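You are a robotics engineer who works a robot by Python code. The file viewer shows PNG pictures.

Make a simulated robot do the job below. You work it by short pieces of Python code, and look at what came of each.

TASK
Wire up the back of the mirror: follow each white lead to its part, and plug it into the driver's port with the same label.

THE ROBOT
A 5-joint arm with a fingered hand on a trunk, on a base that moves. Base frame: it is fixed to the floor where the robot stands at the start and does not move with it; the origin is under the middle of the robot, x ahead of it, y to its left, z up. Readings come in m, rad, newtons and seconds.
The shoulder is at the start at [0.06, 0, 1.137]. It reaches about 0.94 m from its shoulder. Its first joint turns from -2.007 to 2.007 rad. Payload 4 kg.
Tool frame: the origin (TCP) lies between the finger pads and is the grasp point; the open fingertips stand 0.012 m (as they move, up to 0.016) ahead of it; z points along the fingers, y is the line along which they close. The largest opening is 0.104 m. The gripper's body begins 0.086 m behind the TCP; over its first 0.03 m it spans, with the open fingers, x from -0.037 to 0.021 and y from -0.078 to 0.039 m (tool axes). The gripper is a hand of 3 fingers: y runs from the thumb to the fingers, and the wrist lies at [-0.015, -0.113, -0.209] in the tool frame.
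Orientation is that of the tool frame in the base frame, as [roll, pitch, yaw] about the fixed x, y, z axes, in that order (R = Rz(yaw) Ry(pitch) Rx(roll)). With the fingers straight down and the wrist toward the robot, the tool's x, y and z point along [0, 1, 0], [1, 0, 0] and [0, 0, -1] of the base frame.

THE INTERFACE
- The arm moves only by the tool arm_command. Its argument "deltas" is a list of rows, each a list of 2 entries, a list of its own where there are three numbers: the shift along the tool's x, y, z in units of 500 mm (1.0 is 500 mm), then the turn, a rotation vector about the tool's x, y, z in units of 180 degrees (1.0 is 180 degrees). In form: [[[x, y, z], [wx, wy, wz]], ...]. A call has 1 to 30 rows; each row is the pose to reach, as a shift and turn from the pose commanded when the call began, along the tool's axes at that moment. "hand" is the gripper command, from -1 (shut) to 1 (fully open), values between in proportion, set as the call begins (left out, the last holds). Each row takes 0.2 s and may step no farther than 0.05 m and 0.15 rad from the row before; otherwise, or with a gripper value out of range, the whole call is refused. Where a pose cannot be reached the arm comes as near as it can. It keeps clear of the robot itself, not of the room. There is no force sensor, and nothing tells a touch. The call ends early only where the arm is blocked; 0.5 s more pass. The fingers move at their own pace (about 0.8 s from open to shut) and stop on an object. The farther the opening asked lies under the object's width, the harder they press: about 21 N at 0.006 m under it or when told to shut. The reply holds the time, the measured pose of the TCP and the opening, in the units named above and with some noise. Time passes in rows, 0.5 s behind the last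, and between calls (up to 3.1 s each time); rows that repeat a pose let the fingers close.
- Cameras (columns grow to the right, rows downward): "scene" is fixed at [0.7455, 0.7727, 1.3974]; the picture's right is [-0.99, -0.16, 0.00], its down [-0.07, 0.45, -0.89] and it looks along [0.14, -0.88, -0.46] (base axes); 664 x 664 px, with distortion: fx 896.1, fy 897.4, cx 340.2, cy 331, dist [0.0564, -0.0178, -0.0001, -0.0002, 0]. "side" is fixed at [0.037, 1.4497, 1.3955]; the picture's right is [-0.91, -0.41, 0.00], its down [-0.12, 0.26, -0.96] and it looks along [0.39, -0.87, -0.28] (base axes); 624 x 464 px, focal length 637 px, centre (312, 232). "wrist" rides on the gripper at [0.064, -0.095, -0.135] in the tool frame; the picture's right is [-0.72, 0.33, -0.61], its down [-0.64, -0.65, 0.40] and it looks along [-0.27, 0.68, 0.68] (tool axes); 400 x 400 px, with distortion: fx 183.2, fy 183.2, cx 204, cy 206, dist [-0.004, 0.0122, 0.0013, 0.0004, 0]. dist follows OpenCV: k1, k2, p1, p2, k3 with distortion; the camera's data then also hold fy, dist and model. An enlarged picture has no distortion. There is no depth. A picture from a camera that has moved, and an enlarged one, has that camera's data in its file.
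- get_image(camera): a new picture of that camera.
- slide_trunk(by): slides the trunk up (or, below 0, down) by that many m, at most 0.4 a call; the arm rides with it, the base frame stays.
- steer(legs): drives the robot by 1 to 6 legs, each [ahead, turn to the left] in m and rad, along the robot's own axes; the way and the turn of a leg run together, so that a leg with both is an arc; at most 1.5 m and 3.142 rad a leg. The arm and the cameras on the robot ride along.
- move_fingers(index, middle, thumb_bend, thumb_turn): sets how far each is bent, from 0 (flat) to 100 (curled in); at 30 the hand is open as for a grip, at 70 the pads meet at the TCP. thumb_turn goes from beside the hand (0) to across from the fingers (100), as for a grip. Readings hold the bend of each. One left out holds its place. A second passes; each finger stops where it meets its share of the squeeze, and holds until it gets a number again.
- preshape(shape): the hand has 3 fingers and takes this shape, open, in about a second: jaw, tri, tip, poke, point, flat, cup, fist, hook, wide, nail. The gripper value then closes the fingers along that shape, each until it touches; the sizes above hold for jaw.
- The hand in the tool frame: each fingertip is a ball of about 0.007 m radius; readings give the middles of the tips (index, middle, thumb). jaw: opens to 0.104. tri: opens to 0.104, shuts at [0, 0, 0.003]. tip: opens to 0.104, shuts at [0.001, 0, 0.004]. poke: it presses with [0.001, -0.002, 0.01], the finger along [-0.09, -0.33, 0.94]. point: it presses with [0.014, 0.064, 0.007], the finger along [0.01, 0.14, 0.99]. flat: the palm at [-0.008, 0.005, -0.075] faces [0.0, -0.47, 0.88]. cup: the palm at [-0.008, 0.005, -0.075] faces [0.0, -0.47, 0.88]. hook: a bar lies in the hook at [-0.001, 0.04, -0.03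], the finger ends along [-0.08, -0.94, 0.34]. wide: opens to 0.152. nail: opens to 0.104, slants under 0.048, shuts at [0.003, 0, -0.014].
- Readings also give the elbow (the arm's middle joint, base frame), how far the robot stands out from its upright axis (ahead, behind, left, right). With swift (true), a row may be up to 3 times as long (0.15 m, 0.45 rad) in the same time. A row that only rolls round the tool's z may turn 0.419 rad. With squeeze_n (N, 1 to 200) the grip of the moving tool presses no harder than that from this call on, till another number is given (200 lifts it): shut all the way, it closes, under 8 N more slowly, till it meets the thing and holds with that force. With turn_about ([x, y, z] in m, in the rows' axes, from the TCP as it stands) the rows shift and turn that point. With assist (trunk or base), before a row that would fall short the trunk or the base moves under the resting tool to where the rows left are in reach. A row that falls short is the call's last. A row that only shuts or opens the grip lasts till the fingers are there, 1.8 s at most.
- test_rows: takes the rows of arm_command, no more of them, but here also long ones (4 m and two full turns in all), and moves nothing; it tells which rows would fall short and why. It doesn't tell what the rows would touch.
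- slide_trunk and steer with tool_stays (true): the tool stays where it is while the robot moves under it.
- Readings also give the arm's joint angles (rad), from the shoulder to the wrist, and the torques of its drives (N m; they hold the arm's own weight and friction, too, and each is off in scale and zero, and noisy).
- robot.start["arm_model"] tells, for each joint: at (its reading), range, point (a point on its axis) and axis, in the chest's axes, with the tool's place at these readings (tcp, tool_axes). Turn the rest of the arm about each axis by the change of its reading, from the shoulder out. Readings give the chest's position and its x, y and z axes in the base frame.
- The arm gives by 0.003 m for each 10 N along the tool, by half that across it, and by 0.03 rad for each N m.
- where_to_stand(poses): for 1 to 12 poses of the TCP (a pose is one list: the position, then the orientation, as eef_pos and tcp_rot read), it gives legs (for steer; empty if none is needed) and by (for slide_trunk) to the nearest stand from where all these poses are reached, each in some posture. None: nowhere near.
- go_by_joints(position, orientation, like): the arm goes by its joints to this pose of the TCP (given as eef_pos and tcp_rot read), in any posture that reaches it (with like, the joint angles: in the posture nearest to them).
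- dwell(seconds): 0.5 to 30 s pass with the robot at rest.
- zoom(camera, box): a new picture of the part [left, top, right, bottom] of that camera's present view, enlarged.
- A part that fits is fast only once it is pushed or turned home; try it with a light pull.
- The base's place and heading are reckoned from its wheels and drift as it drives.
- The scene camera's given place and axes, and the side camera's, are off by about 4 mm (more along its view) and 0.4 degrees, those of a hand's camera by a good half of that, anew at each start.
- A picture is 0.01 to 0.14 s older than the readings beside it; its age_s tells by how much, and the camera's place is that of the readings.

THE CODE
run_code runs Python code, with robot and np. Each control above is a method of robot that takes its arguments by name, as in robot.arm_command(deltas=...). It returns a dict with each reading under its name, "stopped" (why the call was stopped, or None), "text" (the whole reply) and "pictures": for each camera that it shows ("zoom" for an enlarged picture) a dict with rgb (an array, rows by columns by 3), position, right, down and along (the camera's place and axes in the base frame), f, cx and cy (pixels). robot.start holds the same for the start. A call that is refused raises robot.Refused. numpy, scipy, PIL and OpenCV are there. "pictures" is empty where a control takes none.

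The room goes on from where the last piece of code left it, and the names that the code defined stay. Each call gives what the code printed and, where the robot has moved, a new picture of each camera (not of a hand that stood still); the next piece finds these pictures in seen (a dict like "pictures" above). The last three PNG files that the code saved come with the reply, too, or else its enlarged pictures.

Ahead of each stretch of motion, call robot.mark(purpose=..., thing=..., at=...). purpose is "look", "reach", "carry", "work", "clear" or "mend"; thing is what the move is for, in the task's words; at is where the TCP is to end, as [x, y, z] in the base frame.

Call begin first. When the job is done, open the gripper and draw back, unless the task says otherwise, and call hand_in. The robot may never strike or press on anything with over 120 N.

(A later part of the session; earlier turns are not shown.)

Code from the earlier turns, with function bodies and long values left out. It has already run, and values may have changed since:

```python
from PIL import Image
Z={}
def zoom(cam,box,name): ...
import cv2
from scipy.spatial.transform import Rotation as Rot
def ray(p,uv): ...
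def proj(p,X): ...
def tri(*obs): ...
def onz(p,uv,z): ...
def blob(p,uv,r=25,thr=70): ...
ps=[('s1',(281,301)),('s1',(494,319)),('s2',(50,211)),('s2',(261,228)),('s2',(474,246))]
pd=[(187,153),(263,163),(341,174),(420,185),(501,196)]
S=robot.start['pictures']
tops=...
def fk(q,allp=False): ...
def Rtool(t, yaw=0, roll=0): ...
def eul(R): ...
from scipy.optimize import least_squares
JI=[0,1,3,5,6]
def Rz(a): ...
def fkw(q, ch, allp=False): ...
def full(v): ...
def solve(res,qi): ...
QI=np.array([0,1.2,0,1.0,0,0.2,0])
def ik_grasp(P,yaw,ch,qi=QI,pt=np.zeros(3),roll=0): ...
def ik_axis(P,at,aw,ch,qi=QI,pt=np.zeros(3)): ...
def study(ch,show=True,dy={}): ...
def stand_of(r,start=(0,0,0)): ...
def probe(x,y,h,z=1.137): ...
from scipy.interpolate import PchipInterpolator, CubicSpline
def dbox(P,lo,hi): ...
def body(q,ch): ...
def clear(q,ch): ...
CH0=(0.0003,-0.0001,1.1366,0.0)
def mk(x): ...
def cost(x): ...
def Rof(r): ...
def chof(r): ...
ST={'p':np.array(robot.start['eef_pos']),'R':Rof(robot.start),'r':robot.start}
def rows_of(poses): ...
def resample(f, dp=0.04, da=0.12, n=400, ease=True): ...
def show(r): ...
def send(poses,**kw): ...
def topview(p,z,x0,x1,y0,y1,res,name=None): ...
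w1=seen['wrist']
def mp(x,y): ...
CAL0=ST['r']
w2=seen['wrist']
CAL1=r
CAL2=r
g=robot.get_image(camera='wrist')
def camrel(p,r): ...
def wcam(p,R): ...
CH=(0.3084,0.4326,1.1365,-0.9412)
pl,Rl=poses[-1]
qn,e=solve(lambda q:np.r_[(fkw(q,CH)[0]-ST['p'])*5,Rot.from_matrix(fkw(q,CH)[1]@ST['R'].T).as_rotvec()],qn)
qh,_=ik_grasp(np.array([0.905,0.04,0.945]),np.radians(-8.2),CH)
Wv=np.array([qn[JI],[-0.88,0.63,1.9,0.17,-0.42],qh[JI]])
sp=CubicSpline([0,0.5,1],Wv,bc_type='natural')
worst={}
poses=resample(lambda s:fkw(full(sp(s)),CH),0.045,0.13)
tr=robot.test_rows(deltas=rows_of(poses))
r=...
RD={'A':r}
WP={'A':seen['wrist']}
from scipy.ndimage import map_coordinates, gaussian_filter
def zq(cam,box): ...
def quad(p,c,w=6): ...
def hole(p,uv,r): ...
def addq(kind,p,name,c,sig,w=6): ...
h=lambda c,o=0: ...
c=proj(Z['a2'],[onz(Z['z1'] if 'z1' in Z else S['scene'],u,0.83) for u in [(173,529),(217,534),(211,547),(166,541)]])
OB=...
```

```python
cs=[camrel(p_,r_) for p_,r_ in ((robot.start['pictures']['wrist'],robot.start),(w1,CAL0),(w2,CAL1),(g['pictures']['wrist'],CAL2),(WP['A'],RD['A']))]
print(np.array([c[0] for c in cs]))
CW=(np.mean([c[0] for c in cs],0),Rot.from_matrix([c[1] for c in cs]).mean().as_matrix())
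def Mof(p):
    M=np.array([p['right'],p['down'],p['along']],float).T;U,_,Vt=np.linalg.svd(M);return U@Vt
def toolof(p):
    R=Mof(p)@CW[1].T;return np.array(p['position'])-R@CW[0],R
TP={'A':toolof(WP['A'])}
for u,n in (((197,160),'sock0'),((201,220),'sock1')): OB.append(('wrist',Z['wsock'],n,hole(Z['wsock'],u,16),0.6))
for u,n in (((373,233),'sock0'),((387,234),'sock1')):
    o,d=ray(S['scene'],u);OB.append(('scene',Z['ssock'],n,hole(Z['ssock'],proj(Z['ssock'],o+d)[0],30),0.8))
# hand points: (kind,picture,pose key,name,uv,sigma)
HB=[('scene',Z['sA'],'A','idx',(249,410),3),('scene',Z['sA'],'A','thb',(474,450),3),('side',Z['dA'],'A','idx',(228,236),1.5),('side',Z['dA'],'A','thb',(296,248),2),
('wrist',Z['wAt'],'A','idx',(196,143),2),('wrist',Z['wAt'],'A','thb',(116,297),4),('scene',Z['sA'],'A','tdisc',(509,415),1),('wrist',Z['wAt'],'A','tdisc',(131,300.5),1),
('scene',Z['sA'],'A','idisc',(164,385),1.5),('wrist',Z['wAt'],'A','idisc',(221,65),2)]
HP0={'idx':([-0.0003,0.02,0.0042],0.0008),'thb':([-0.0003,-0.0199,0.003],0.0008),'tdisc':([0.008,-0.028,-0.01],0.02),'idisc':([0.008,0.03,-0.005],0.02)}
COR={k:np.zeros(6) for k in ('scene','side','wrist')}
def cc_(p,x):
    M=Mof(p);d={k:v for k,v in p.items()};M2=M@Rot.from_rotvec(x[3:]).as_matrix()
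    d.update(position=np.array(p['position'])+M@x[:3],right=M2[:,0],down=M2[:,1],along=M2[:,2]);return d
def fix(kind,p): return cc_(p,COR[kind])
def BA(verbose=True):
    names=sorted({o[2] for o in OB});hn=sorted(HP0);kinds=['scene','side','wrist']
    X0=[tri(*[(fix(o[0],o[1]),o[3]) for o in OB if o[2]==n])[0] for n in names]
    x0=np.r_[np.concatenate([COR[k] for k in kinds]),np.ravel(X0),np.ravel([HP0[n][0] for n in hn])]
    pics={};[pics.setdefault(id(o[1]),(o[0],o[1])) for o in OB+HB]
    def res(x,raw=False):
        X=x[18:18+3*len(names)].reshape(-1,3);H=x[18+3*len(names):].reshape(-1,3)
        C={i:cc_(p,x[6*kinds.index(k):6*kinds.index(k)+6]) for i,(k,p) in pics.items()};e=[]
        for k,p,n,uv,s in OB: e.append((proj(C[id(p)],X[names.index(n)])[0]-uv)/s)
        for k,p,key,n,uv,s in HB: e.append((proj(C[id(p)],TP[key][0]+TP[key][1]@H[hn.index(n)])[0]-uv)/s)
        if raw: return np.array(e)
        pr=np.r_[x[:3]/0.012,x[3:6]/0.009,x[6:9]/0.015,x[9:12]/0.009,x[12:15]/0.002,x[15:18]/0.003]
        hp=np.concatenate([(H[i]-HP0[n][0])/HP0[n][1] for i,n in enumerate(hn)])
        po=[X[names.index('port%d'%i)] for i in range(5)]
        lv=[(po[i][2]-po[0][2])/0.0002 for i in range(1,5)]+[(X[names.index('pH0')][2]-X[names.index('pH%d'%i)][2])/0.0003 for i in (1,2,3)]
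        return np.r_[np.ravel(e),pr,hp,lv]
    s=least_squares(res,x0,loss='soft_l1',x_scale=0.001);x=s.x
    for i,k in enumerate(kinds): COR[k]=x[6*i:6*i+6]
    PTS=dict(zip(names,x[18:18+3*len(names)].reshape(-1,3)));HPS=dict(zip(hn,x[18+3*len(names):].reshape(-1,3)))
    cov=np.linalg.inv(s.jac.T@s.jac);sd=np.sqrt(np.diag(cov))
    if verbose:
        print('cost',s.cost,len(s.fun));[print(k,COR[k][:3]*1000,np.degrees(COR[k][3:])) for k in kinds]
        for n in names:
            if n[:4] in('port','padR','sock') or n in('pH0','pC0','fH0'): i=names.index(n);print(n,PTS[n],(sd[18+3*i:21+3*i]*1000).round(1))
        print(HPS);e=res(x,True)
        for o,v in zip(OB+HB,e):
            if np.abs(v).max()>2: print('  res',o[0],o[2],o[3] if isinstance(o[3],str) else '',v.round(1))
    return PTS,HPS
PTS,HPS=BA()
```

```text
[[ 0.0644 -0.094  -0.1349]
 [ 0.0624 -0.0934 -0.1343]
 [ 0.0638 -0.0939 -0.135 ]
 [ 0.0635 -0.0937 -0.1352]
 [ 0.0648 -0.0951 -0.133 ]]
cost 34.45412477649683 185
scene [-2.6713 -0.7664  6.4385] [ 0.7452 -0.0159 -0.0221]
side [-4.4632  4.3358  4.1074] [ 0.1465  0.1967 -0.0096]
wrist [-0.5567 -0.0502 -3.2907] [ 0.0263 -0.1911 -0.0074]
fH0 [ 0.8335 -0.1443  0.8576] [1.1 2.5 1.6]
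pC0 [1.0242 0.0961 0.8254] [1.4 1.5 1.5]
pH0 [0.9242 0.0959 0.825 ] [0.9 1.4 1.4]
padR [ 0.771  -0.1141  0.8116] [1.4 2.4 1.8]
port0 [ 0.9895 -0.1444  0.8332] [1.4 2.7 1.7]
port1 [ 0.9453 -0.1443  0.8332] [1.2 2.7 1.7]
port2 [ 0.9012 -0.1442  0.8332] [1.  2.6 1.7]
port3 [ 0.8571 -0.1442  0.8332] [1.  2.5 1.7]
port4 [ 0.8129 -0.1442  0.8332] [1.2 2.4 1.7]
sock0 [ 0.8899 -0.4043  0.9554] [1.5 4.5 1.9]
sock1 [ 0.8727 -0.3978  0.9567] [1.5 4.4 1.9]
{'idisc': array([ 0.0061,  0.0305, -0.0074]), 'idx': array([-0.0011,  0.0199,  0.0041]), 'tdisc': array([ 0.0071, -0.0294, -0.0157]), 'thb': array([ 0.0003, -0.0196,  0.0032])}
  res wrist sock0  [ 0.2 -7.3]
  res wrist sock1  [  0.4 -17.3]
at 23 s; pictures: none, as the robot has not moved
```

```python
print([(o[0],o[2],o[3]) for o in OB if o[2][:4]=='sock'],Z['ssock']['f'])
OB=[o for o in OB if not(o[2][:4]=='sock' and o[0]=='scene')]
gs=Z['ssock']['rgb'].astype(float).mean(2);n,lab,st,cen=cv2.connectedComponentsWithStats((gs<60).astype(np.uint8));cen=sorted([tuple(c) for c,s_ in zip(cen[1:],st[1:]) if 200<s_[4]<5000 and 200<c[0]<480 and 250<c[1]<450]);print(cen)
for c,n in zip(cen,('sock0','sock1')): OB.append(('scene',Z['ssock'],n,np.array(c),0.8))
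PTS,HPS=BA()
Z['wP5']=zq('wrist',[105,335,171,401]);Z['wP4']=zq('wrist',[140,290,206,356]);Z['wP3']=zq('wrist',[140,258,206,324])
Z['dP']=zq('side',[214,212,318,290])
Image.fromarray(np.hstack([cv2.resize(Z[n]['rgb'],(600,600),interpolation=cv2.INTER_CUBIC) for n in ('wP5','wP4','wP3')])).save('m.png')
```

```text
[('wrist', 'sock0', array([196.9708, 159.8596])), ('wrist', 'sock1', array([201.5343, 219.5077])), ('scene', 'sock0', array([253.2515, 386.3206])), ('scene', 'sock1', array([364.1003, 399.8047]))] 8505.0
[]
code21:42: RuntimeWarning: invalid value encountered in sqrt
  cov=np.linalg.inv(s.jac.T@s.jac);sd=np.sqrt(np.diag(cov))
cost 6.620579522659819 181
scene [-1.4279 -1.9372  5.7279] [ 0.6803 -0.0964 -0.0354]
side [-1.2129  5.447   4.7522] [ 0.1861  0.0829 -0.0437]
wrist [-0.8298 -0.012  -3.0352] [ 0.0139 -0.1353  0.033 ]
fH0 [ 0.8336 -0.1435  0.8579] [1.1 2.4 1.5]
pC0 [1.0246 0.0959 0.825 ] [1.4 1.5 1.5]
pH0 [0.9243 0.0957 0.8249] [0.9 1.4 1.4]
padR [ 0.7711 -0.1136  0.8118] [1.3 2.3 1.8]
port0 [ 0.9896 -0.1435  0.8335] [1.3 2.5 1.6]
port1 [ 0.9454 -0.1435  0.8335] [1.1 2.5 1.6]
port2 [ 0.9013 -0.1435  0.8335] [1.  2.4 1.6]
port3 [ 0.8572 -0.1435  0.8335] [1.  2.3 1.6]
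port4 [ 0.813  -0.1435  0.8335] [1.1 2.3 1.6]
sock0 [0.8276 0.1222 1.0458] [ 515193.7 4485128.2  771328.6]
sock1 [0.7937 0.5209 1.1145] [nan nan nan]
{'idisc': array([ 0.0059,  0.0305, -0.0074]), 'idx': array([-0.0011,  0.02  ,  0.0041]), 'tdisc': array([ 0.0075, -0.0297, -0.0163]), 'thb': array([ 0.0002, -0.0196,  0.0032])}
Traceback (most recent call last):
  File "code22", line 7, in <module>
    Z['wP5']=zq('wrist',[105,335,171,401]);Z['wP4']=zq('wrist',[140,290,206,356]);Z['wP3']=zq('wrist',[140,258,206,324])
             ~~^^^^^^^^^^^^^^^^^^^^^^^^^^^
  File "code20", line 4, in zq
    return robot.zoom(camera=cam,box=[float(b) for b in box])['pictures']['zoom']
           ~~~~~~~~~~^^^^^^^^^^^^^^^^^^^^^^^^^^^^^^^^^^^^^^^^
Refused: 401.0 is not a number from 0 to 400
at 23 s; pictures: none, as the robot has not moved
```

```python
OB=[o for o in OB if o[2][:4]!='sock'];PTS,HPS=BA(False)
Z['wP5']=zq('wrist',[105,333,171,399]);Z['wP4']=zq('wrist',[140,290,206,356]);Z['wP3']=zq('wrist',[140,258,206,324])
Image.fromarray(np.hstack([cv2.resize(Z[n]['rgb'],(600,600),interpolation=cv2.INTER_CUBIC) for n in ('wP5','wP4','wP3')])).save('m.png')
Image.fromarray(cv2.resize(Z['d1']['rgb'][170:320,60:510],None,fx=4,fy=4,interpolation=cv2.INTER_CUBIC)).save('m2.png')
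```

```text
at 23 s; pictures: m.png, m2.png
```

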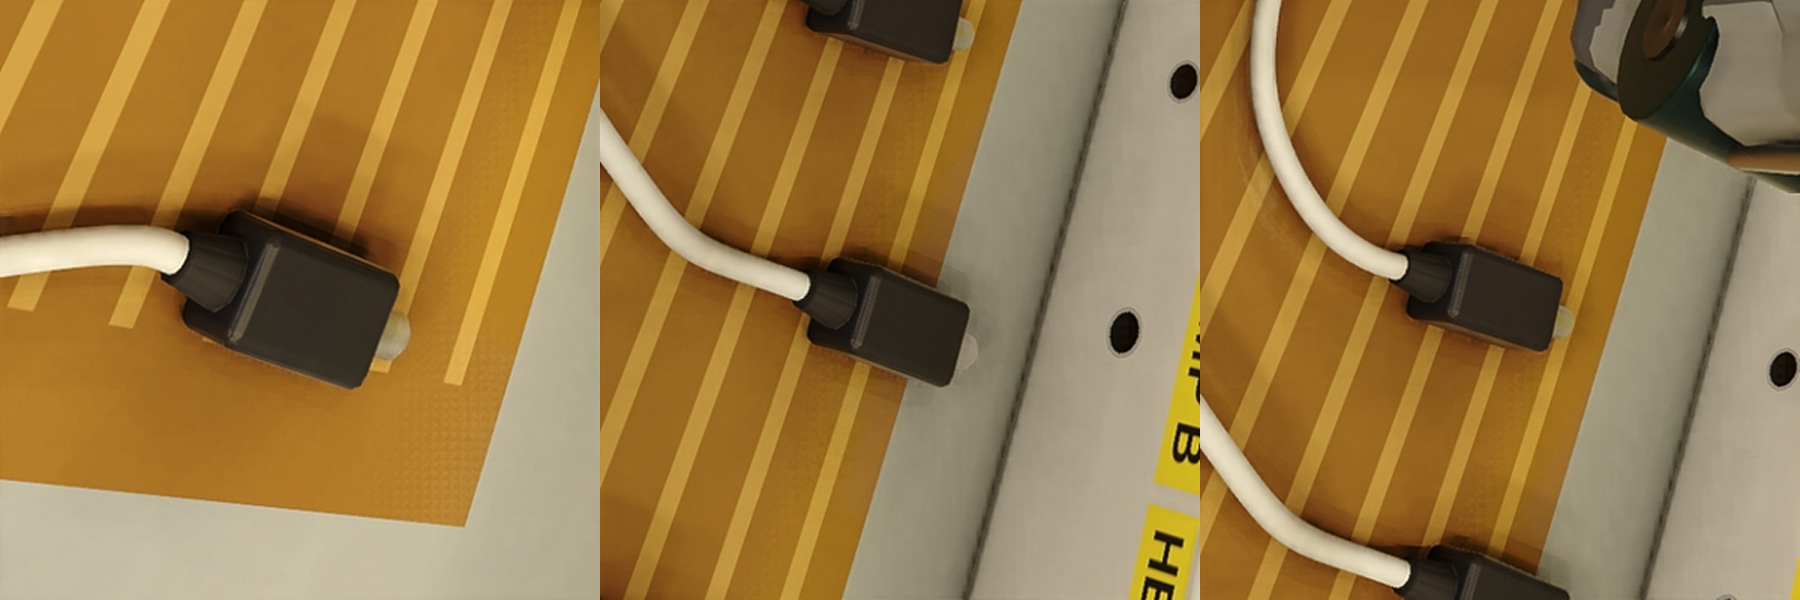

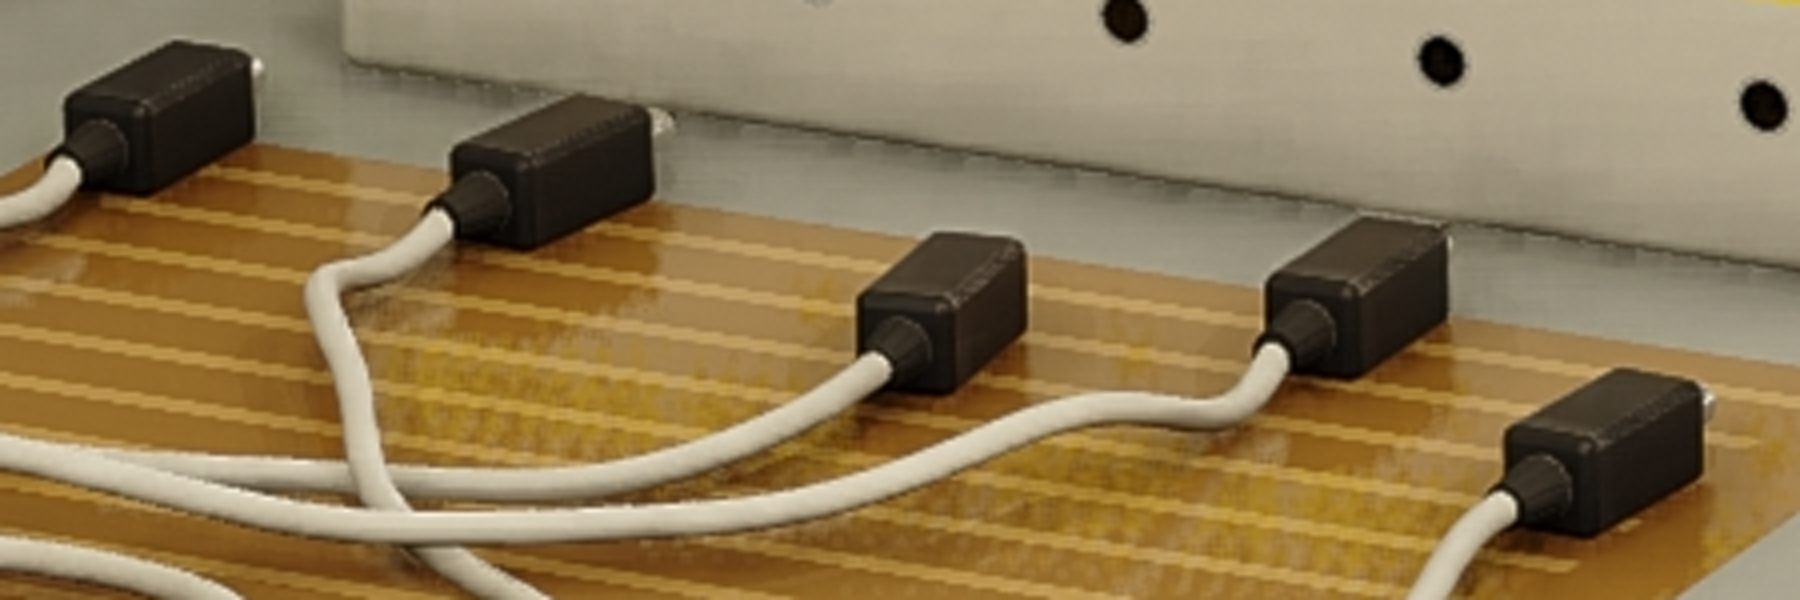

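```python
from skimage import measure
```

```text
Traceback (most recent call last):
  File "code24", line 2, in <module>
    from skimage import measure
ModuleNotFoundError: No module named 'skimage'
at 23 s; pictures: none, as the robot has not moved
```

```python
DIM=dict(w=0.013,h=0.013,L=0.026,r=0.0013,cl=0.009,c0=0.004,c1=0.0026,bl=0.009,br=0.00275)
def Rplug(yaw,pitch=0,roll=0):
    # columns: across, forward(nose), up
    return Rz(yaw)@Rot.from_euler('x',-pitch).as_matrix()@Rot.from_euler('y',roll).as_matrix()@np.diag([-1.,-1,1])
def sdf(P,D):
    q=np.abs(P)-(np.array([D['w'],D['L'],D['h']])/2-D['r'])
    b=np.linalg.norm(np.maximum(q,0),axis=-1)+np.minimum(q.max(-1),0)-D['r']
    s=-P[...,1]-D['L']/2;rad=np.hypot(P[...,0],P[...,2]);rr=D['c0']+(D['c1']-D['c0'])*np.clip(s/D['cl'],0,1)
    c=np.maximum(np.maximum(rad-rr,s-D['cl']),-s-0.002)
    return np.minimum(b,c)
def rays(p,UV):
    x=(UV[:,0]-p['cx'])/p['f'];y=(UV[:,1]-p['cy'])/p['f']
    d=np.array(p['along'])+x[:,None]*np.array(p['right'])+y[:,None]*np.array(p['down'])
    return np.array(p['position']),d/np.linalg.norm(d,axis=1)[:,None]
TS=np.linspace(-0.026,0.026,131)
def sil(o,d,c,R,D):
    t0=d@(c-o);P=o+d[:,None,:]*(t0[:,None]+TS)[...,None]
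    return sdf((P-c)@R,D).min(1)
def model_pts(D,part):
    if part=='box':
        sg=np.array([[a,b,c] for a in(-1,1) for b in(-1,1) for c in(-1,1)]);sph=np.random.RandomState(0).randn(60,3);sph/=np.linalg.norm(sph,axis=1)[:,None]
        return ((sg*(np.array([D['w'],D['L'],D['h']])/2-D['r']))[:,None]+sph*D['r']).reshape(-1,3)
    a=np.linspace(0,2*np.pi,24);ring=lambda y,r:np.c_[r*np.cos(a),np.full(24,y),r*np.sin(a)]
    if part=='cone': return np.r_[ring(-D['L']/2,D['c0']),ring(-D['L']/2-D['cl'],D['c1'])]
    return np.r_[ring(D['L']/2,D['br']),ring(D['L']/2+D['bl'],D['br'])]
def edges(p,c,R,D,wmm=2.0,n=110,mask=None):
    # search along the model outline's normals for the dark->light step
    sc=p['f']/((c-p['position'])@p['along']);w=wmm*1e-3*sc
    im=gaussian_filter(p['rgb'].astype(float).max(2),0.7);H={k:cv2.convexHull(proj(p,c+model_pts(D,k)@R.T).astype(np.float32))[:,0] for k in('box','cone')};out=[]
    for k,hh in H.items():
        oth=H['cone' if k=='box' else 'box'];hh=np.r_[hh,hh[:1]];L=np.r_[0,np.cumsum(np.linalg.norm(np.diff(hh,axis=0),axis=1))];m=hh.mean(0)
        f=lambda s:np.array([np.interp(s%L[-1],L,hh[:,0]),np.interp(s%L[-1],L,hh[:,1])])
        for s in np.linspace(0,L[-1],n if k=='box' else n//3,endpoint=False):
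            a=f(s)
            if cv2.pointPolygonTest(oth,(float(a[0]),float(a[1])),True)>-0.0006*sc: continue
            if mask is not None and mask(a): continue
            d=f(s+1)-f(s-1);nn=np.array([d[1],-d[0]])/np.linalg.norm(d);nn*=np.sign(nn@(a-m))
            ts=np.arange(-w,w,0.25);P=a+ts[:,None]*nn
            if P.min()<1 or P[:,0].max()>im.shape[1]-2 or P[:,1].max()>im.shape[0]-2: continue
            v=map_coordinates(im,[P[:,1],P[:,0]],order=1);gd=np.gradient(v)*4;j=np.argmax(gd)
            if gd[j]<9 or j<3 or j>len(ts)-4 or v[max(j-9,0)]>90 or v[min(j+9,len(v)-1)]<92: continue
            lo=max(j-5,0);gg=np.maximum(gd[lo:j+6],0);out.append((P[lo:j+6]*gg[:,None]).sum(0)/gg.sum())
    return np.array(out).reshape(-1,2)
def draw(p,c,R,D,E=None,k=2,half=0.032,size=500,extra=()):
    uv=proj(p,c)[0];sc=p['f']/((c-p['position'])@p['along']);k=size/(2*half*sc)
    A=np.array([[k,0,size/2-k*uv[0]],[0,k,size/2-k*uv[1]]]);im=cv2.warpAffine(p['rgb'],A,(size,size),flags=cv2.INTER_CUBIC)
    im=(255*(im/255.)**0.7).astype(np.uint8);T=lambda U:U@A[:,:2].T+A[:,2]
    for part,col in(('box',(0,255,0)),('cone',(0,255,255)),('barrel',(255,0,255))):
        hh=cv2.convexHull(T(proj(p,c+model_pts(D,part)@R.T)).astype(np.float32));cv2.polylines(im,[np.round(hh*16).astype(np.int32)],True,col,1,cv2.LINE_AA,4)
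    if E is not None:
        for u in T(E): cv2.circle(im,(int(round(u[0])),int(round(u[1]))),1,(255,0,0),-1)
    for X,rad in extra:
        u=T(proj(p,X))[0];cv2.circle(im,(int(round(u[0]*16)),int(round(u[1]*16))),int(rad*p['f']/((X-p['position'])@p['along'])*k*16),(0,120,255),1,cv2.LINE_AA,4)
    return im
views={1:[('scene','s1'),('side','d1')],2:[('scene','s1'),('side','d1')],3:[('scene','s2'),('side','d1'),('wrist','wP3')],4:[('scene','s2'),('side','d1'),('wrist','wP4')],5:[('scene','s2'),('side','d1'),('wrist','wP5')]}
zp=PTS['padR'][2];X={}
for k,(n,c) in tops.items():
    P=np.array([onz(fix('scene',Z[n]),u,zp+0.013) for u in c]);d=(P[2]+P[3]-P[0]-P[1])/2;X[k]=np.r_[P.mean(0)[:2],np.arctan2(d[0],-d[1])]
keys=['w','h','L','r','cl','c0','c1'];zc=zp+0.0065
for it,wmm in enumerate((2.5,1.5,1.0)):
    E={(k,n):edges(fix(kd,Z[n]),np.r_[X[k][:2],zc],Rplug(X[k][2]),DIM,wmm) for k in views for kd,n in views[k]}
    RY={(k,n):rays(fix(kd,Z[n]),E[k,n]) for k in views for kd,n in views[k]}
    def res(x):
        D=dict(DIM,**dict(zip(keys,x[16:])));return np.concatenate([sil(*RY[k,n],np.r_[x[3*k-3:3*k-1],x[15]],Rplug(x[3*k-1]),D) for k,n in RY])/0.0002
    s=least_squares(res,np.r_[np.ravel([X[k] for k in X]),zc,[DIM[k] for k in keys]],loss='soft_l1',x_scale=0.001,diff_step=None,max_nfev=15)
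    X={k:s.x[3*k-3:3*k] for k in X};zc=s.x[15];DIM.update(zip(keys,s.x[16:]));print(np.sqrt(np.mean(s.fun**2))*0.2,zc,{k:round(float(v)*1000,2) for k,v in DIM.items()})
for k in X: print(k,X[k][:2],np.degrees(X[k][2]).round(1))
Image.fromarray(np.vstack([np.hstack([draw(fix(kd,Z[n]),np.r_[X[k][:2],zc],Rplug(X[k][2]),DIM,E[k,n]) for kd,n in views[k]]) for k in (3,5)]+[np.hstack([draw(fix(kd,Z[n]),np.r_[X[k][:2],zc],Rplug(X[k][2]),DIM,E[k,n]) for k,kd,n in ((2,'scene','s1'),(2,'side','d1'),(1,'scene','s1'))])])).save('m.png')
```

```text
0.3110338746126754 0.8176934475516179 {'w': 12.54, 'h': 12.69, 'L': 27.0, 'r': 1.74, 'cl': 8.61, 'c0': 2.24, 'c1': 3.04, 'bl': 9.0, 'br': 2.75}
0.20506873369268455 0.8177078853469634 {'w': 12.56, 'h': 12.67, 'L': 26.94, 'r': 1.75, 'cl': 8.47, 'c0': 2.91, 'c1': 2.94, 'bl': 9.0, 'br': 2.75}
0.13210764313456785 0.8177109162773004 {'w': 12.61, 'h': 12.71, 'L': 26.96, 'r': 1.82, 'cl': 8.41, 'c0': 2.9, 'c1': 2.93, 'bl': 9.0, 'br': 2.75}
1 [ 1.0155 -0.1006] -0.1
2 [ 0.9595 -0.1017] -7.4
3 [ 0.8887 -0.0727] 7.9
4 [ 0.8459 -0.0984] 1.2
5 [ 0.793 -0.059] -4.7
at 23 s; pictures: m.png
```

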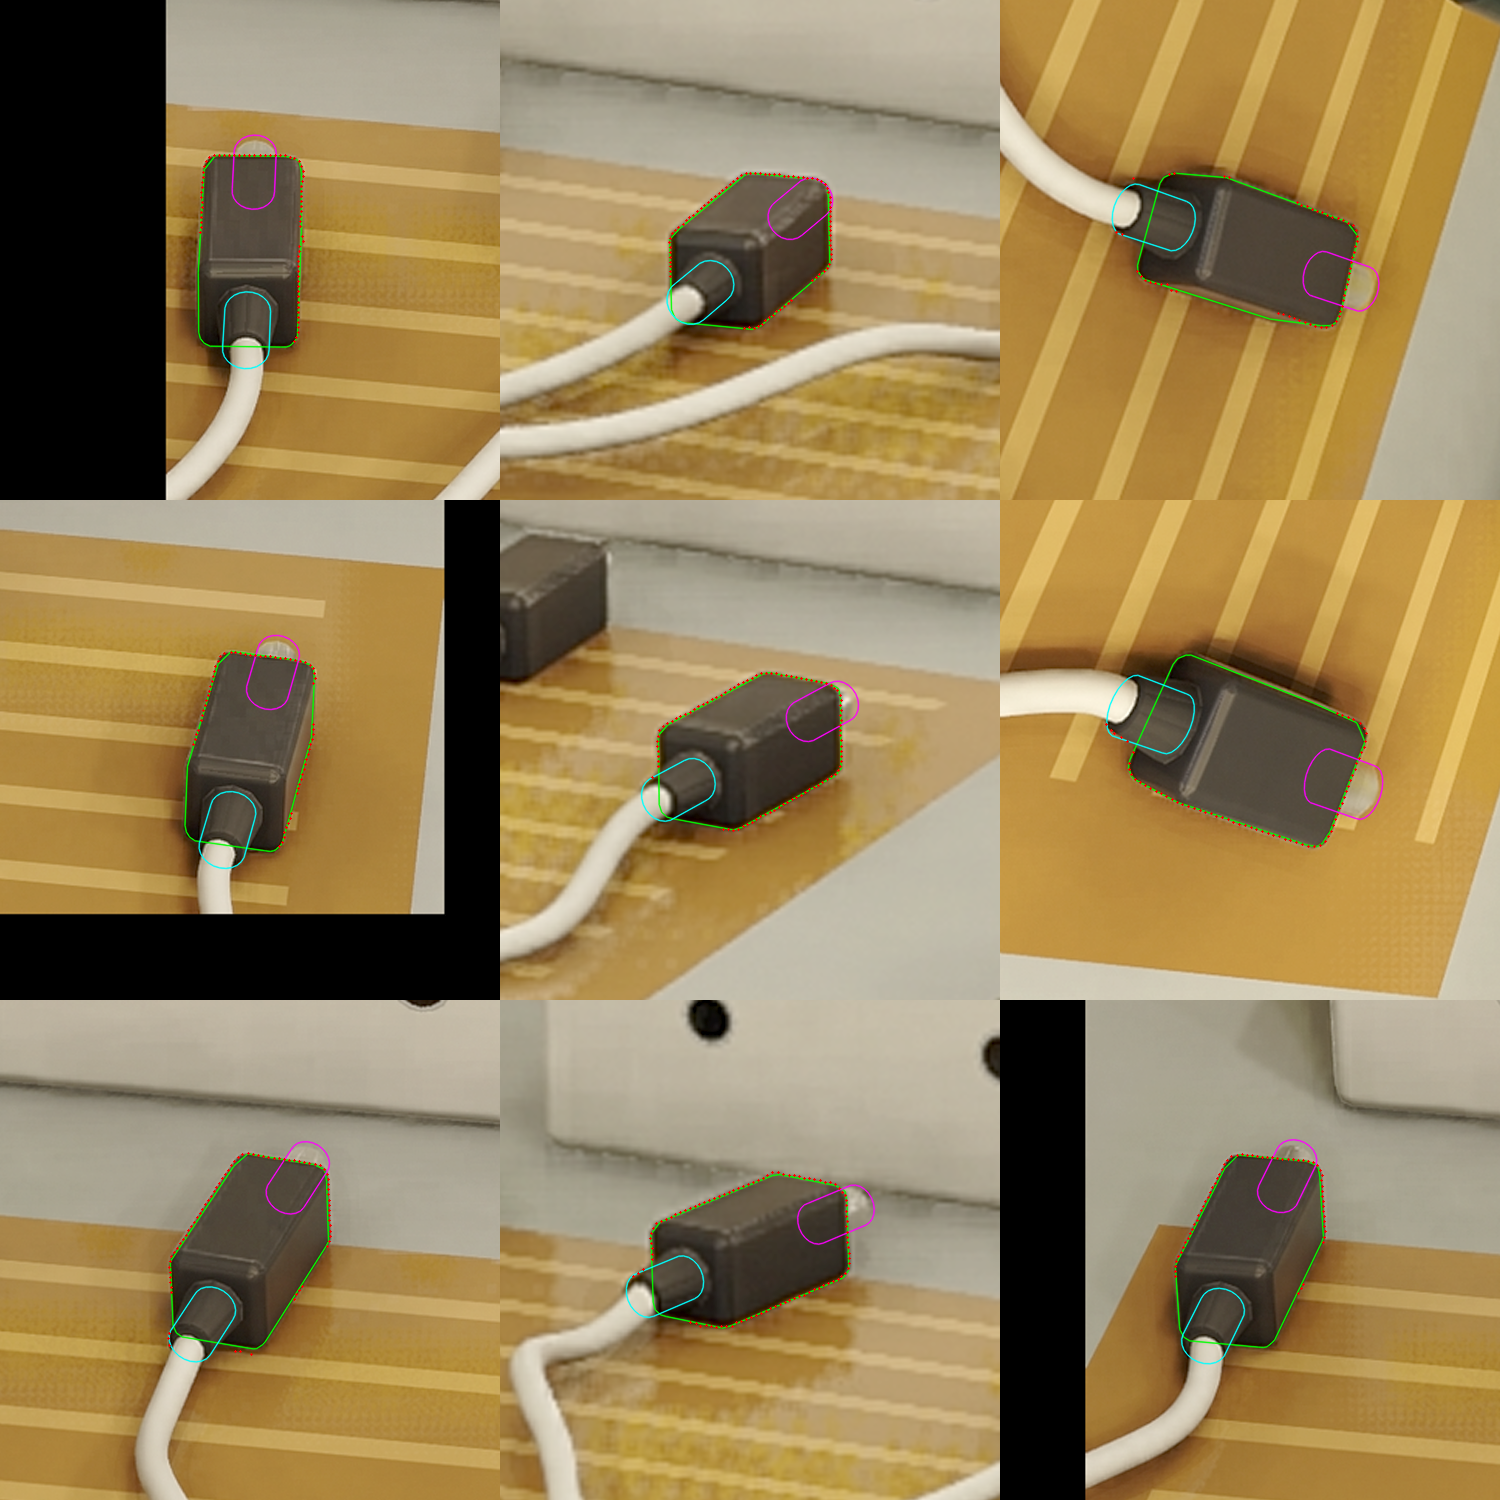

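```python
DIM.update(c0=0.004,c1=0.0026,cl=0.0085,bl=0.0088)
def onman(p,R,qi,ch=None):
    ch=ch or CH
    return solve(lambda q:np.r_[(fkw(q,ch)[0]-p)*3,Rot.from_matrix(fkw(q,ch)[1]@R.T).as_rotvec()],qi)
q,e=onman(*TP['A'],ST['q']);print(q,e,RD['A']['joint angles'],fkw(q,CH)[0]-TP['A'][0],fkw(np.array(RD['A']['joint angles']),CH)[0]-TP['A'][0])
ST['q']=q;ST['p'],ST['R']=fkw(q,CH)
PIN=np.array([-0.0004,0.0002,0.0037])
PORTOF={1:4,2:2,3:0,4:1,5:3};NAME={1:'HEATER',2:'SENSOR',3:'LAMP A',4:'CLOCK',5:'LAMP B'}
def gpose(k,dyaw=0,up=0,ch=None,back=0.001,h=0.0015,roll=0):
    ch=ch or CH;Rp=Rplug(X[k][2]);P=np.r_[X[k][:2],zc+h+up]-back*Rp[:,1]
    return ik_grasp(P,X[k][2]+np.radians(dyaw),ch,pt=PIN,roll=np.radians(roll))
def inspose(ct,Rt,port,gap,ch=None,qi=None,aw=np.array([0,-1.,0])):
    # ct,Rt: plug centre and axes in the tool; gap: from the nose face to the driver's face
    ch=ch or CH;nose=ct+Rt[:,1]*DIM['L']/2
    return ik_axis(port-aw*gap,Rt[:,1],aw,ch,QI if qi is None else qi,pt=nose)
for dz in (0,-0.06):
  ch=(CH[0],CH[1],CH[2]+dz,CH[3]);print('trunk',dz)
  for k,dy in ((2,0),(2,5),(3,0),(3,-5),(3,-8),(4,0),(5,0),(1,0),(1,5)):
    q,e=gpose(k,dy,ch=ch);p,R=fkw(q,ch);ct=R.T@(np.r_[X[k][:2],zc]-p);Rt=R.T@Rplug(X[k][2])
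    q2,e2=inspose(ct,Rt,PTS['port%d'%PORTOF[k]],-0.003,ch,q);p2,R2=fkw(q2,ch)
    print(k,dy,'t %.1f'%np.degrees(np.arcsin(Rt[2,1])),'e %.4f'%e,q[JI].round(2),'cam z %.3f'%(p+R@CW[0])[2],'| roll %.1f'%np.degrees(np.arcsin(-R2[2,1])),'e %.4f'%e2,q2[JI].round(2),'cam z %.3f'%(p2+R2@CW[0])[2])
```

```text
[-0.3932  0.7227  0.      1.6173  0.      0.0868 -0.5124] 0.0004992415469003545 [-0.393, 0.721, 0.0, 1.62, 0.0, 0.087, -0.513] [-0. -0.  0.] [-0.0008  0.0003 -0.    ]
trunk 0
2 0 t 25.7 e 0.0000 [-0.29  1.29  0.91  0.18 -0.67] cam z 0.916 | roll 15.0 e 0.0000 [-0.22  1.28  0.8   0.5  -0.92] cam z 0.953
2 5 t 31.2 e 0.0000 [-0.3   1.27  0.98  0.07 -0.79] cam z 0.904 | roll 16.3 e 0.0000 [-0.23  1.25  0.88  0.43 -1.05] cam z 0.946
3 0 t 50.3 e 0.0000 [-0.28  1.09  1.56 -0.54 -1.11] cam z 0.858 | roll -38.9 e 0.0000 [-0.28  1.47  1.02 -0.89 -0.64] cam z 0.806
3 -5 t 40.7 e 0.0000 [-0.28  1.07  1.5  -0.35 -0.96] cam z 0.882 | roll -21.6 e 0.0000 [-0.28  1.34  1.01 -0.42 -0.67] cam z 0.863
3 -8 t 35.9 e 0.0000 [-0.27  1.07  1.46 -0.26 -0.89] cam z 0.892 | roll -18.5 e 0.0000 [-0.28  1.33  0.96 -0.27 -0.63] cam z 0.880
4 0 t 44.6 e 0.0000 [-0.21  1.05  1.59 -0.46 -1.02] cam z 0.873 | roll -9.5 e 0.0000 [-0.26  1.23  1.18 -0.36 -0.9 ] cam z 0.872
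5 0 t 36.2 e 0.0000 [-0.19  0.93  1.8  -0.46 -0.88] cam z 0.893 | roll 8.4 e 0.0000 [-0.19  1.08  1.31 -0.   -1.01] cam z 0.922
1 0 t 31.2 e 0.0000 [-0.34  1.5   0.51  0.32 -0.79] cam z 0.904 | roll 15.0 e 0.0000 [-0.14  1.04  1.33  0.15 -1.04] cam z 0.941
1 5 t 37.8 e 0.0000 [-0.34  1.43  0.69  0.14 -0.91] cam z 0.889 | roll 16.8 e 0.0000 [-0.15  1.03  1.39  0.06 -1.18] cam z 0.932
trunk -0.06
2 0 t 25.7 e 0.0000 [-0.29  1.16  0.97  0.24 -0.67] cam z 0.916 | roll 15.0 e 0.0000 [-0.22  1.17  0.84  0.57 -0.92] cam z 0.953
2 5 t 31.2 e 0.0000 [-0.3   1.14  1.05  0.13 -0.79] cam z 0.904 | roll 16.3 e 0.0000 [-0.23  1.14  0.92  0.5  -1.05] cam z 0.946
3 0 t 50.3 e 0.0000 [-0.28  0.95  1.63 -0.47 -1.11] cam z 0.858 | roll -38.9 e 0.0000 [-0.28  1.3   1.16 -0.88 -0.64] cam z 0.806
3 -5 t 40.7 e 0.0000 [-0.28  0.93  1.56 -0.27 -0.96] cam z 0.882 | roll -21.6 e 0.0000 [-0.28  1.2   1.11 -0.37 -0.67] cam z 0.863
3 -8 t 35.9 e 0.0000 [-0.27  0.93  1.52 -0.18 -0.89] cam z 0.892 | roll -18.5 e 0.0000 [-0.28  1.19  1.05 -0.22 -0.63] cam z 0.880
4 0 t 44.6 e 0.0000 [-0.21  0.91  1.65 -0.38 -1.02] cam z 0.873 | roll -9.5 e 0.0000 [-0.26  1.09  1.26 -0.3  -0.9 ] cam z 0.872
5 0 t 36.2 e 0.0000 [-0.19  0.78  1.85 -0.36 -0.88] cam z 0.893 | roll 8.4 e 0.0000 [-0.19  0.96  1.35  0.08 -1.01] cam z 0.922
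1 0 t 31.2 e 0.0000 [-0.34  1.34  0.64  0.34 -0.79] cam z 0.904 | roll 15.0 e 0.0000 [-0.14  0.92  1.37  0.24 -1.04] cam z 0.941
1 5 t 37.8 e 0.0000 [-0.34  1.29  0.79  0.17 -0.91] cam z 0.889 | roll 16.8 e 0.0000 [-0.15  0.9   1.43  0.15 -1.18] cam z 0.932
at 23 s; pictures: none, as the robot has not moved
```

```python
def jpath(qs,dp=0.04,da=0.12):
    qs=np.array([ST['q']]+list(qs));P=np.array([fkw(q,CH)[0] for q in qs]);L=np.r_[0,np.cumsum(np.linalg.norm(np.diff(P,axis=0),axis=1)+1e-4)]
    f=PchipInterpolator(L/L[-1],qs)
    return resample(lambda s:fkw(f(s),CH),dp,da,n=150)
def go(qs,dp=0.04,da=0.12,hold=0,**kw):
    poses=jpath(qs,dp,da);poses+=[poses[-1]]*hold
    tr=robot.test_rows(deltas=rows_of(poses));assert 'every row' in tr['text'],tr['text']
    r=send(poses,**kw);ST['q']=qs[-1];return r
def at(q): return [round(float(v),4) for v in fkw(q,CH)[0]]
def boxat(cam,P,half):
    p=fix(cam,S[cam] if cam!='wrist' else robot.get_image(camera='wrist')['pictures']['wrist']);u,v=proj(p,P)[0];Hh,Ww=p['rgb'].shape[:2]
    hx=half*Ww/Hh;u=np.clip(u,hx,Ww-hx);v=np.clip(v,half,Hh-half)
    return [round(u-hx),round(v-half),round(u+hx),round(v+half)]
def snap(key,P,wh=40):
    for cam,hf in (('scene',55),('side',39),('wrist',wh)): Z[key+cam]=zq(cam,boxat(cam,P,hf))
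    TP[key]=toolof(Z[key+'wrist']);RD[key]=ST['r']
    print(key,'tool - commanded',(TP[key][0]-ST['p'])*1000,np.degrees(Rot.from_matrix(TP[key][1]@ST['R'].T).as_rotvec()))
    return [fix(cam,Z[key+cam]) for cam in('scene','side','wrist')]
def tipsw(key):
    f=np.array(RD[key]['fingertips']);return TP[key][0]+f[[0,2]]@TP[key][1].T
k=2;q1,_=gpose(k,up=0.025)
robot.mark(purpose='reach',thing='SENSOR lead plug',at=at(gpose(k)[0]))
r=go([q1])
c=np.r_[X[k][:2],zc];V=snap('B',c+[0,0,0.012])
Image.fromarray(np.hstack([draw(p,c,Rplug(X[k][2]),DIM,half=0.05,size=600,extra=[(t,0.007) for t in tipsw('B')]) for p in V])).save('m.png')
```

```text
t 24.9 stopped None p [0.9582, -0.099, 0.8476] rot [-3.136, 0.443, 1.44] w 0.0247 q [-0.288, 1.23, 0.0, 0.944, 0.0, 0.206, -0.672]
  off [-1.5091 -0.2788  0.2288] mm [ 0.3591  0.2446 -0.2202] deg
B tool - commanded [-0.9275 -0.6748  0.7953] [ 0.2838  0.3172 -0.1339]
at 25 s; pictures: scene, wrist, side, m.png
```

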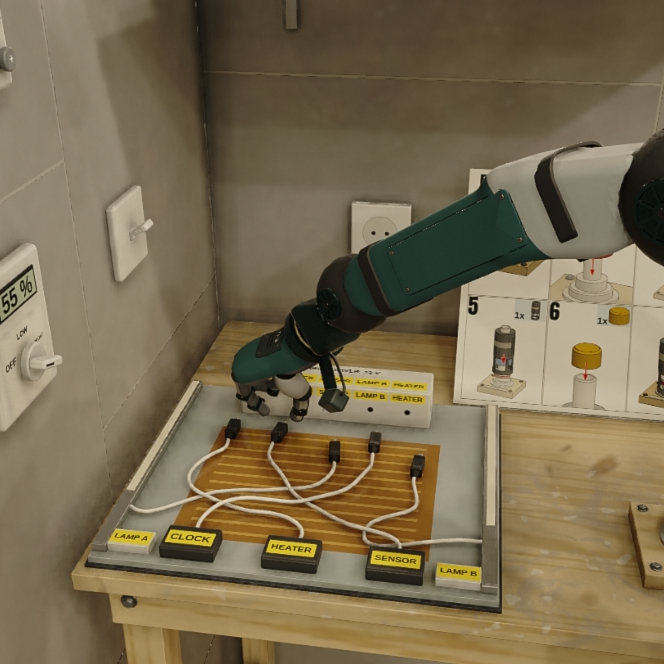

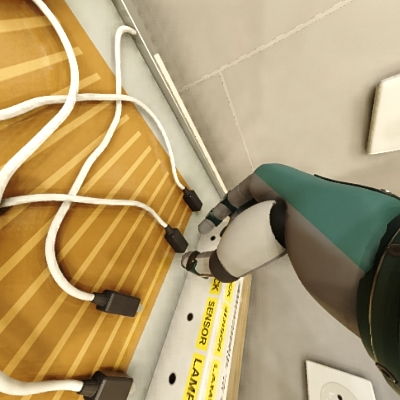

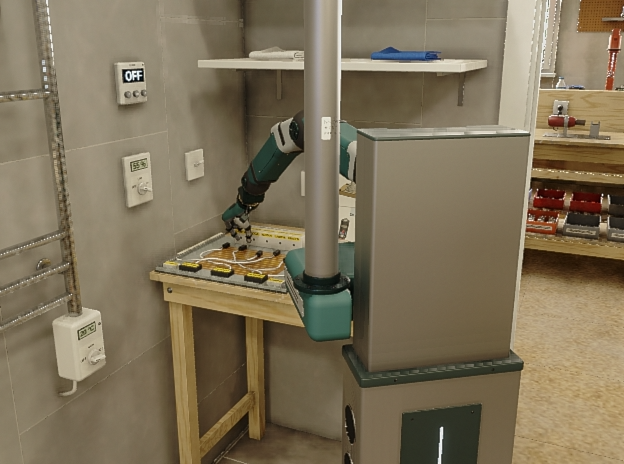

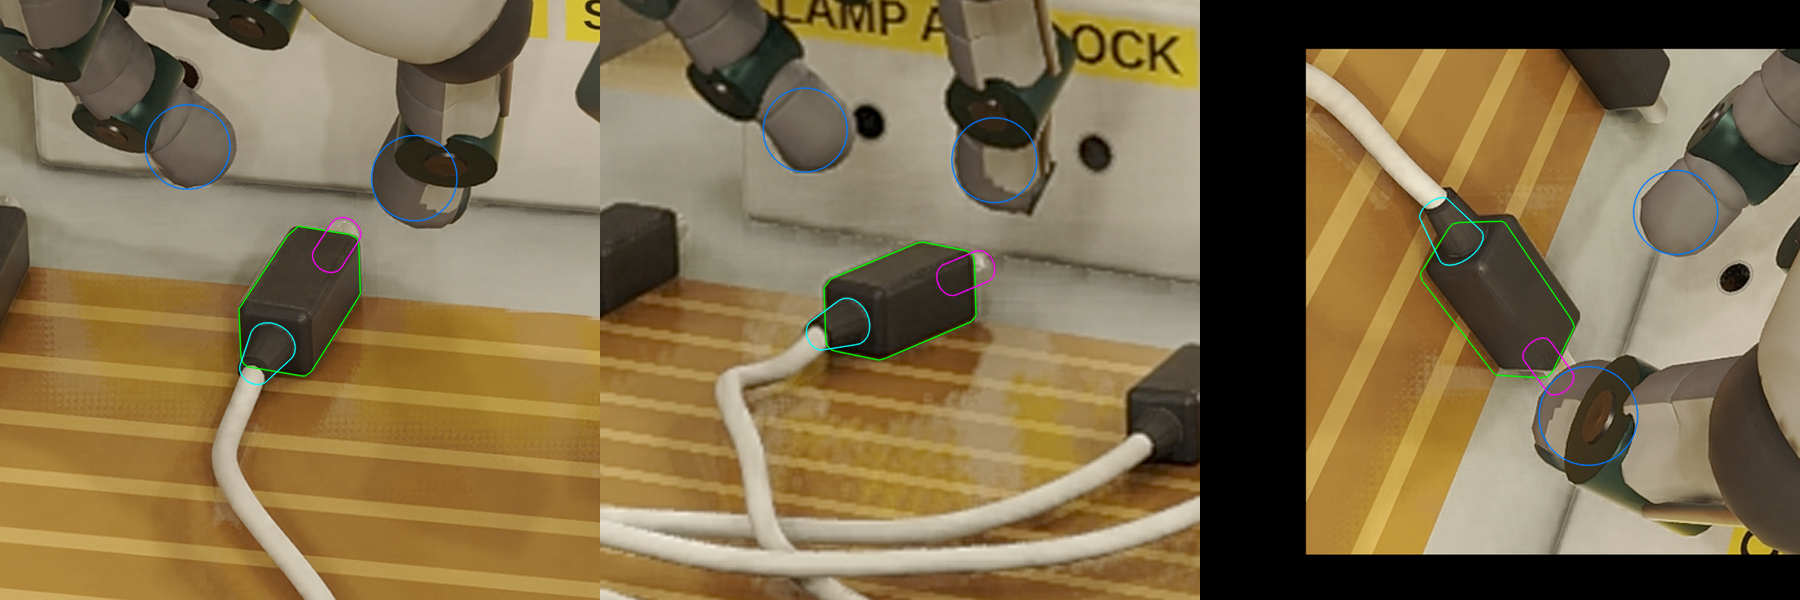

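```python
def addports(key,ids):
    for i in ids:
        P=PTS['port%d'%i];p=zq('wrist',boxat('wrist',P,34));pf=fix('wrist',p);uv=proj(pf,P)[0];sc=p['f']/((P-pf['position'])@pf['along'])
        u=hole(p,uv,int(sc*0.0062));print('port',i,'moved',((u-uv)/sc*1000).round(2),'mm');OB.append(('wrist',p,'port%d'%i,u,0.6));Z[key+'p%d'%i]=p
addports('B',[2,3])
p=Z['Bwrist'];uv=proj(fix('wrist',p),PTS['port0'])[0];u=hole(p,uv,20);print(u-uv);OB.append(('wrist',p,'port0',u,0.6))
ims=[]
for cam in('scene','side','wrist'):
    p=fix(cam,Z['B'+cam]);P=np.array([TP['B'][0]+TP['B'][1]@HPS[n] for n in('idx','thb','tdisc','idisc')]);U=proj(p,P);print(cam,U.round(1).tolist())
    im=cv2.resize(p['rgb'],None,fx=2,fy=2,interpolation=cv2.INTER_CUBIC);im=(255*(im/255.)**0.7).astype(np.uint8)
    for u in U: cv2.drawMarker(im,(int(u[0]*2+1),int(u[1]*2+1)),(255,0,0),cv2.MARKER_CROSS,10,1)
    ims.append(im)
Image.fromarray(ims[0][200:800]).save('m.png');Image.fromarray(ims[1][200:600,300:900]).save('m2.png');Image.fromarray(ims[2]).save('m3.png')
```

```text
port 2 moved [ 1.09 -1.24] mm
port 3 moved [ 1.14 -1.36] mm
[ 3.7818 -5.1616]
scene [[238.0, 246.8], [428.3, 279.7], [450.8, 262.5], [163.6, 235.7]]
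side [[282.6, 196.0], [344.3, 208.1], [341.3, 190.4], [250.9, 184.2]]
wrist [[295.0, 131.3], [220.8, 287.3], [231.0, 290.5], [321.1, 55.2]]
at 25 s; pictures: m.png, m2.png, m3.png
```

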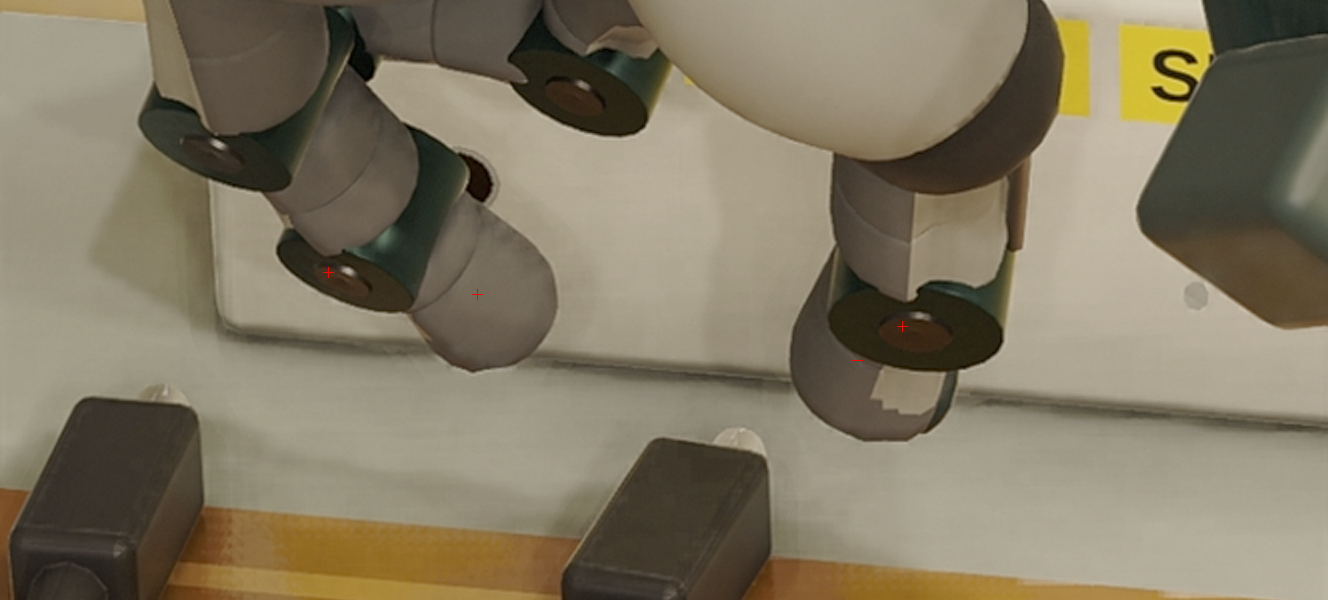

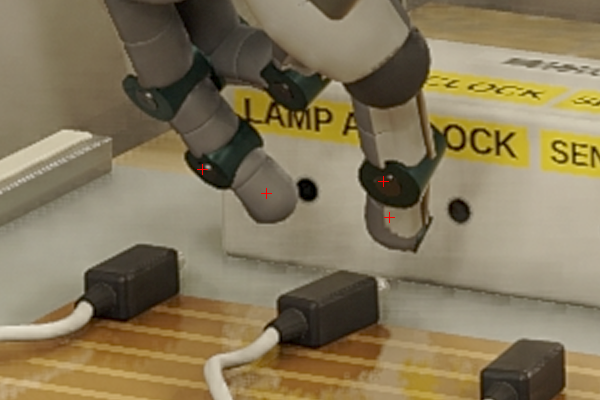

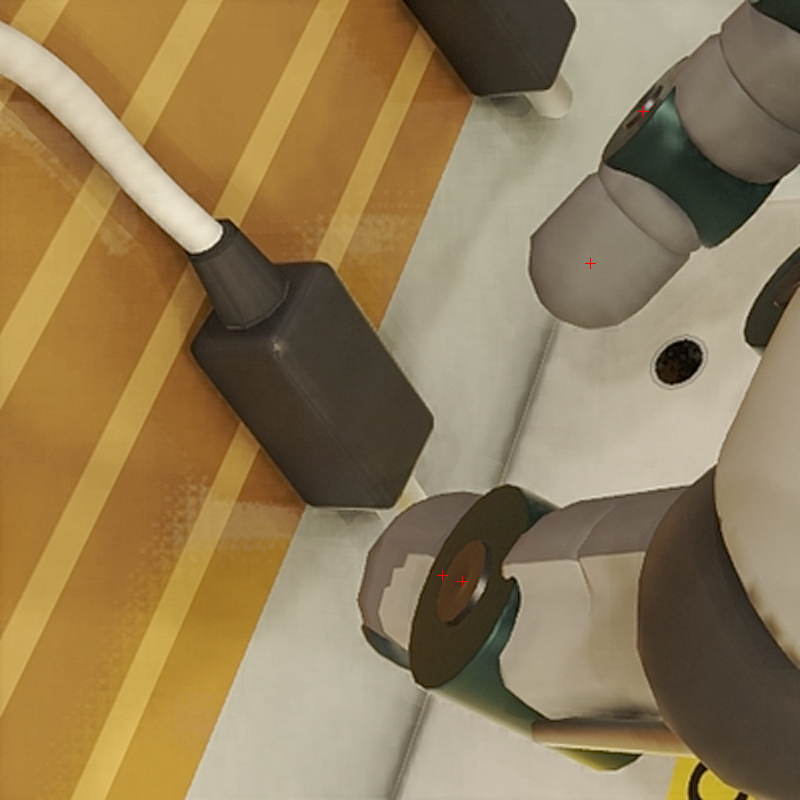

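```python
HB+=[('scene',Z['Bscene'],'B','tdisc',(457,265),1),('scene',Z['Bscene'],'B','idisc',(171,238.5),1.5),('scene',Z['Bscene'],'B','idx',(239.5,247),2.5),('scene',Z['Bscene'],'B','thb',(437.5,278),3),
('side',Z['Bside'],'B','tdisc',(342.3,192.3),1.2),('side',Z['Bside'],'B','idx',(282.8,196.3),1.5),('wrist',Z['Bwrist'],'B','idx',(295.7,132.7),2),('wrist',Z['Bwrist'],'B','tdisc',(230.3,290.8),1)]
p=zq('wrist',boxat('wrist',PTS['pC1']*0.0+np.array([1.0,0.03,0.815]),60))
PTS,HPS=BA()
views[2].append(('wrist','Bwrist'))
Z['B3']=zq('wrist',boxat('wrist',np.r_[X[3][:2],zc],45));views[3].append(('wrist','B3'))
Z['B1']=zq('wrist',boxat('wrist',np.r_[X[1][:2],zc],34));views[1].append(('wrist','B1'))
def refit():
    global X,zc,E
    keys=['w','h','L','r']
    for it,wmm in enumerate((2.8,1.8,1.0,0.8)):
        E={(k,n):edges(fix(kd,Z[n]),np.r_[X[k][:2],zc],Rplug(X[k][2]),DIM,wmm) for k in views for kd,n in views[k]}
        RY={(k,n):rays(fix(kd,Z[n]),E[k,n]) for k in views for kd,n in views[k]}
        def res(x):
            D=dict(DIM,**dict(zip(keys,x[16:])));return np.concatenate([sil(*RY[k,n],np.r_[x[3*k-3:3*k-1],x[15]],Rplug(x[3*k-1]),D) for k,n in RY])/0.0002
        s=least_squares(res,np.r_[np.ravel([X[k] for k in X]),zc,[DIM[k] for k in keys]],loss='soft_l1',x_scale=0.001,max_nfev=12)
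        X={k:s.x[3*k-3:3*k] for k in X};zc=s.x[15];DIM.update(zip(keys,s.x[16:]))
    print(np.sqrt(np.mean(s.fun**2))*0.2,zc,{k:round(float(v)*1000,2) for k,v in DIM.items()})
    for k in X: print(k,X[k][:2],np.degrees(X[k][2]).round(1))
refit()
Image.fromarray(np.hstack([draw(fix(kd,Z[n]),np.r_[X[k][:2],zc],Rplug(X[k][2]),DIM,E[k,n]) for k,kd,n in ((2,'scene','s1'),(2,'wrist','Bwrist'),(1,'wrist','B1'),(3,'wrist','B3'))])).save('m.png')
```

```text
cost 17.966304510861818 199
scene [4.5714 1.1595 2.9236] [ 0.885  -0.4908 -0.1419]
side [ 9.1798 12.321   4.2361] [ 0.4327 -0.2735 -0.1895]
wrist [-1.9411  0.3826 -4.5511] [ 0.348   0.0497 -0.2133]
fH0 [ 0.8346 -0.143   0.8589] [0.9 1.6 1. ]
pC0 [1.0244 0.0974 0.8251] [1.  1.2 1.3]
pH0 [0.924  0.0966 0.8248] [0.8 1.2 1.1]
padR [ 0.772  -0.1137  0.8125] [1.1 1.9 1.2]
port0 [ 0.991  -0.1424  0.8345] [0.8 1.3 0.9]
port1 [ 0.9467 -0.1426  0.8345] [0.8 1.3 0.9]
port2 [ 0.9025 -0.1428  0.8345] [0.8 1.3 0.9]
port3 [ 0.8583 -0.1431  0.8345] [0.9 1.3 0.9]
port4 [ 0.814  -0.143   0.8345] [1.  1.5 0.9]
{'idisc': array([ 0.0069,  0.0301, -0.0081]), 'idx': array([-0.0007,  0.0202,  0.004 ]), 'tdisc': array([ 0.0082, -0.0303, -0.0167]), 'thb': array([ 0.0002, -0.0198,  0.0031])}
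0.1321652201893444 0.8184518148518797 {'w': 12.63, 'h': 12.71, 'L': 26.99, 'r': 1.8, 'cl': 8.5, 'c0': 4.0, 'c1': 2.6, 'bl': 8.8, 'br': 2.75}
1 [ 1.0168 -0.0994] -0.2
2 [ 0.9606 -0.1008] -7.1
3 [ 0.8894 -0.072 ] 8.4
4 [ 0.8467 -0.098 ] 1.7
5 [ 0.7935 -0.0586] -4.3
at 25 s; pictures: m.png
```

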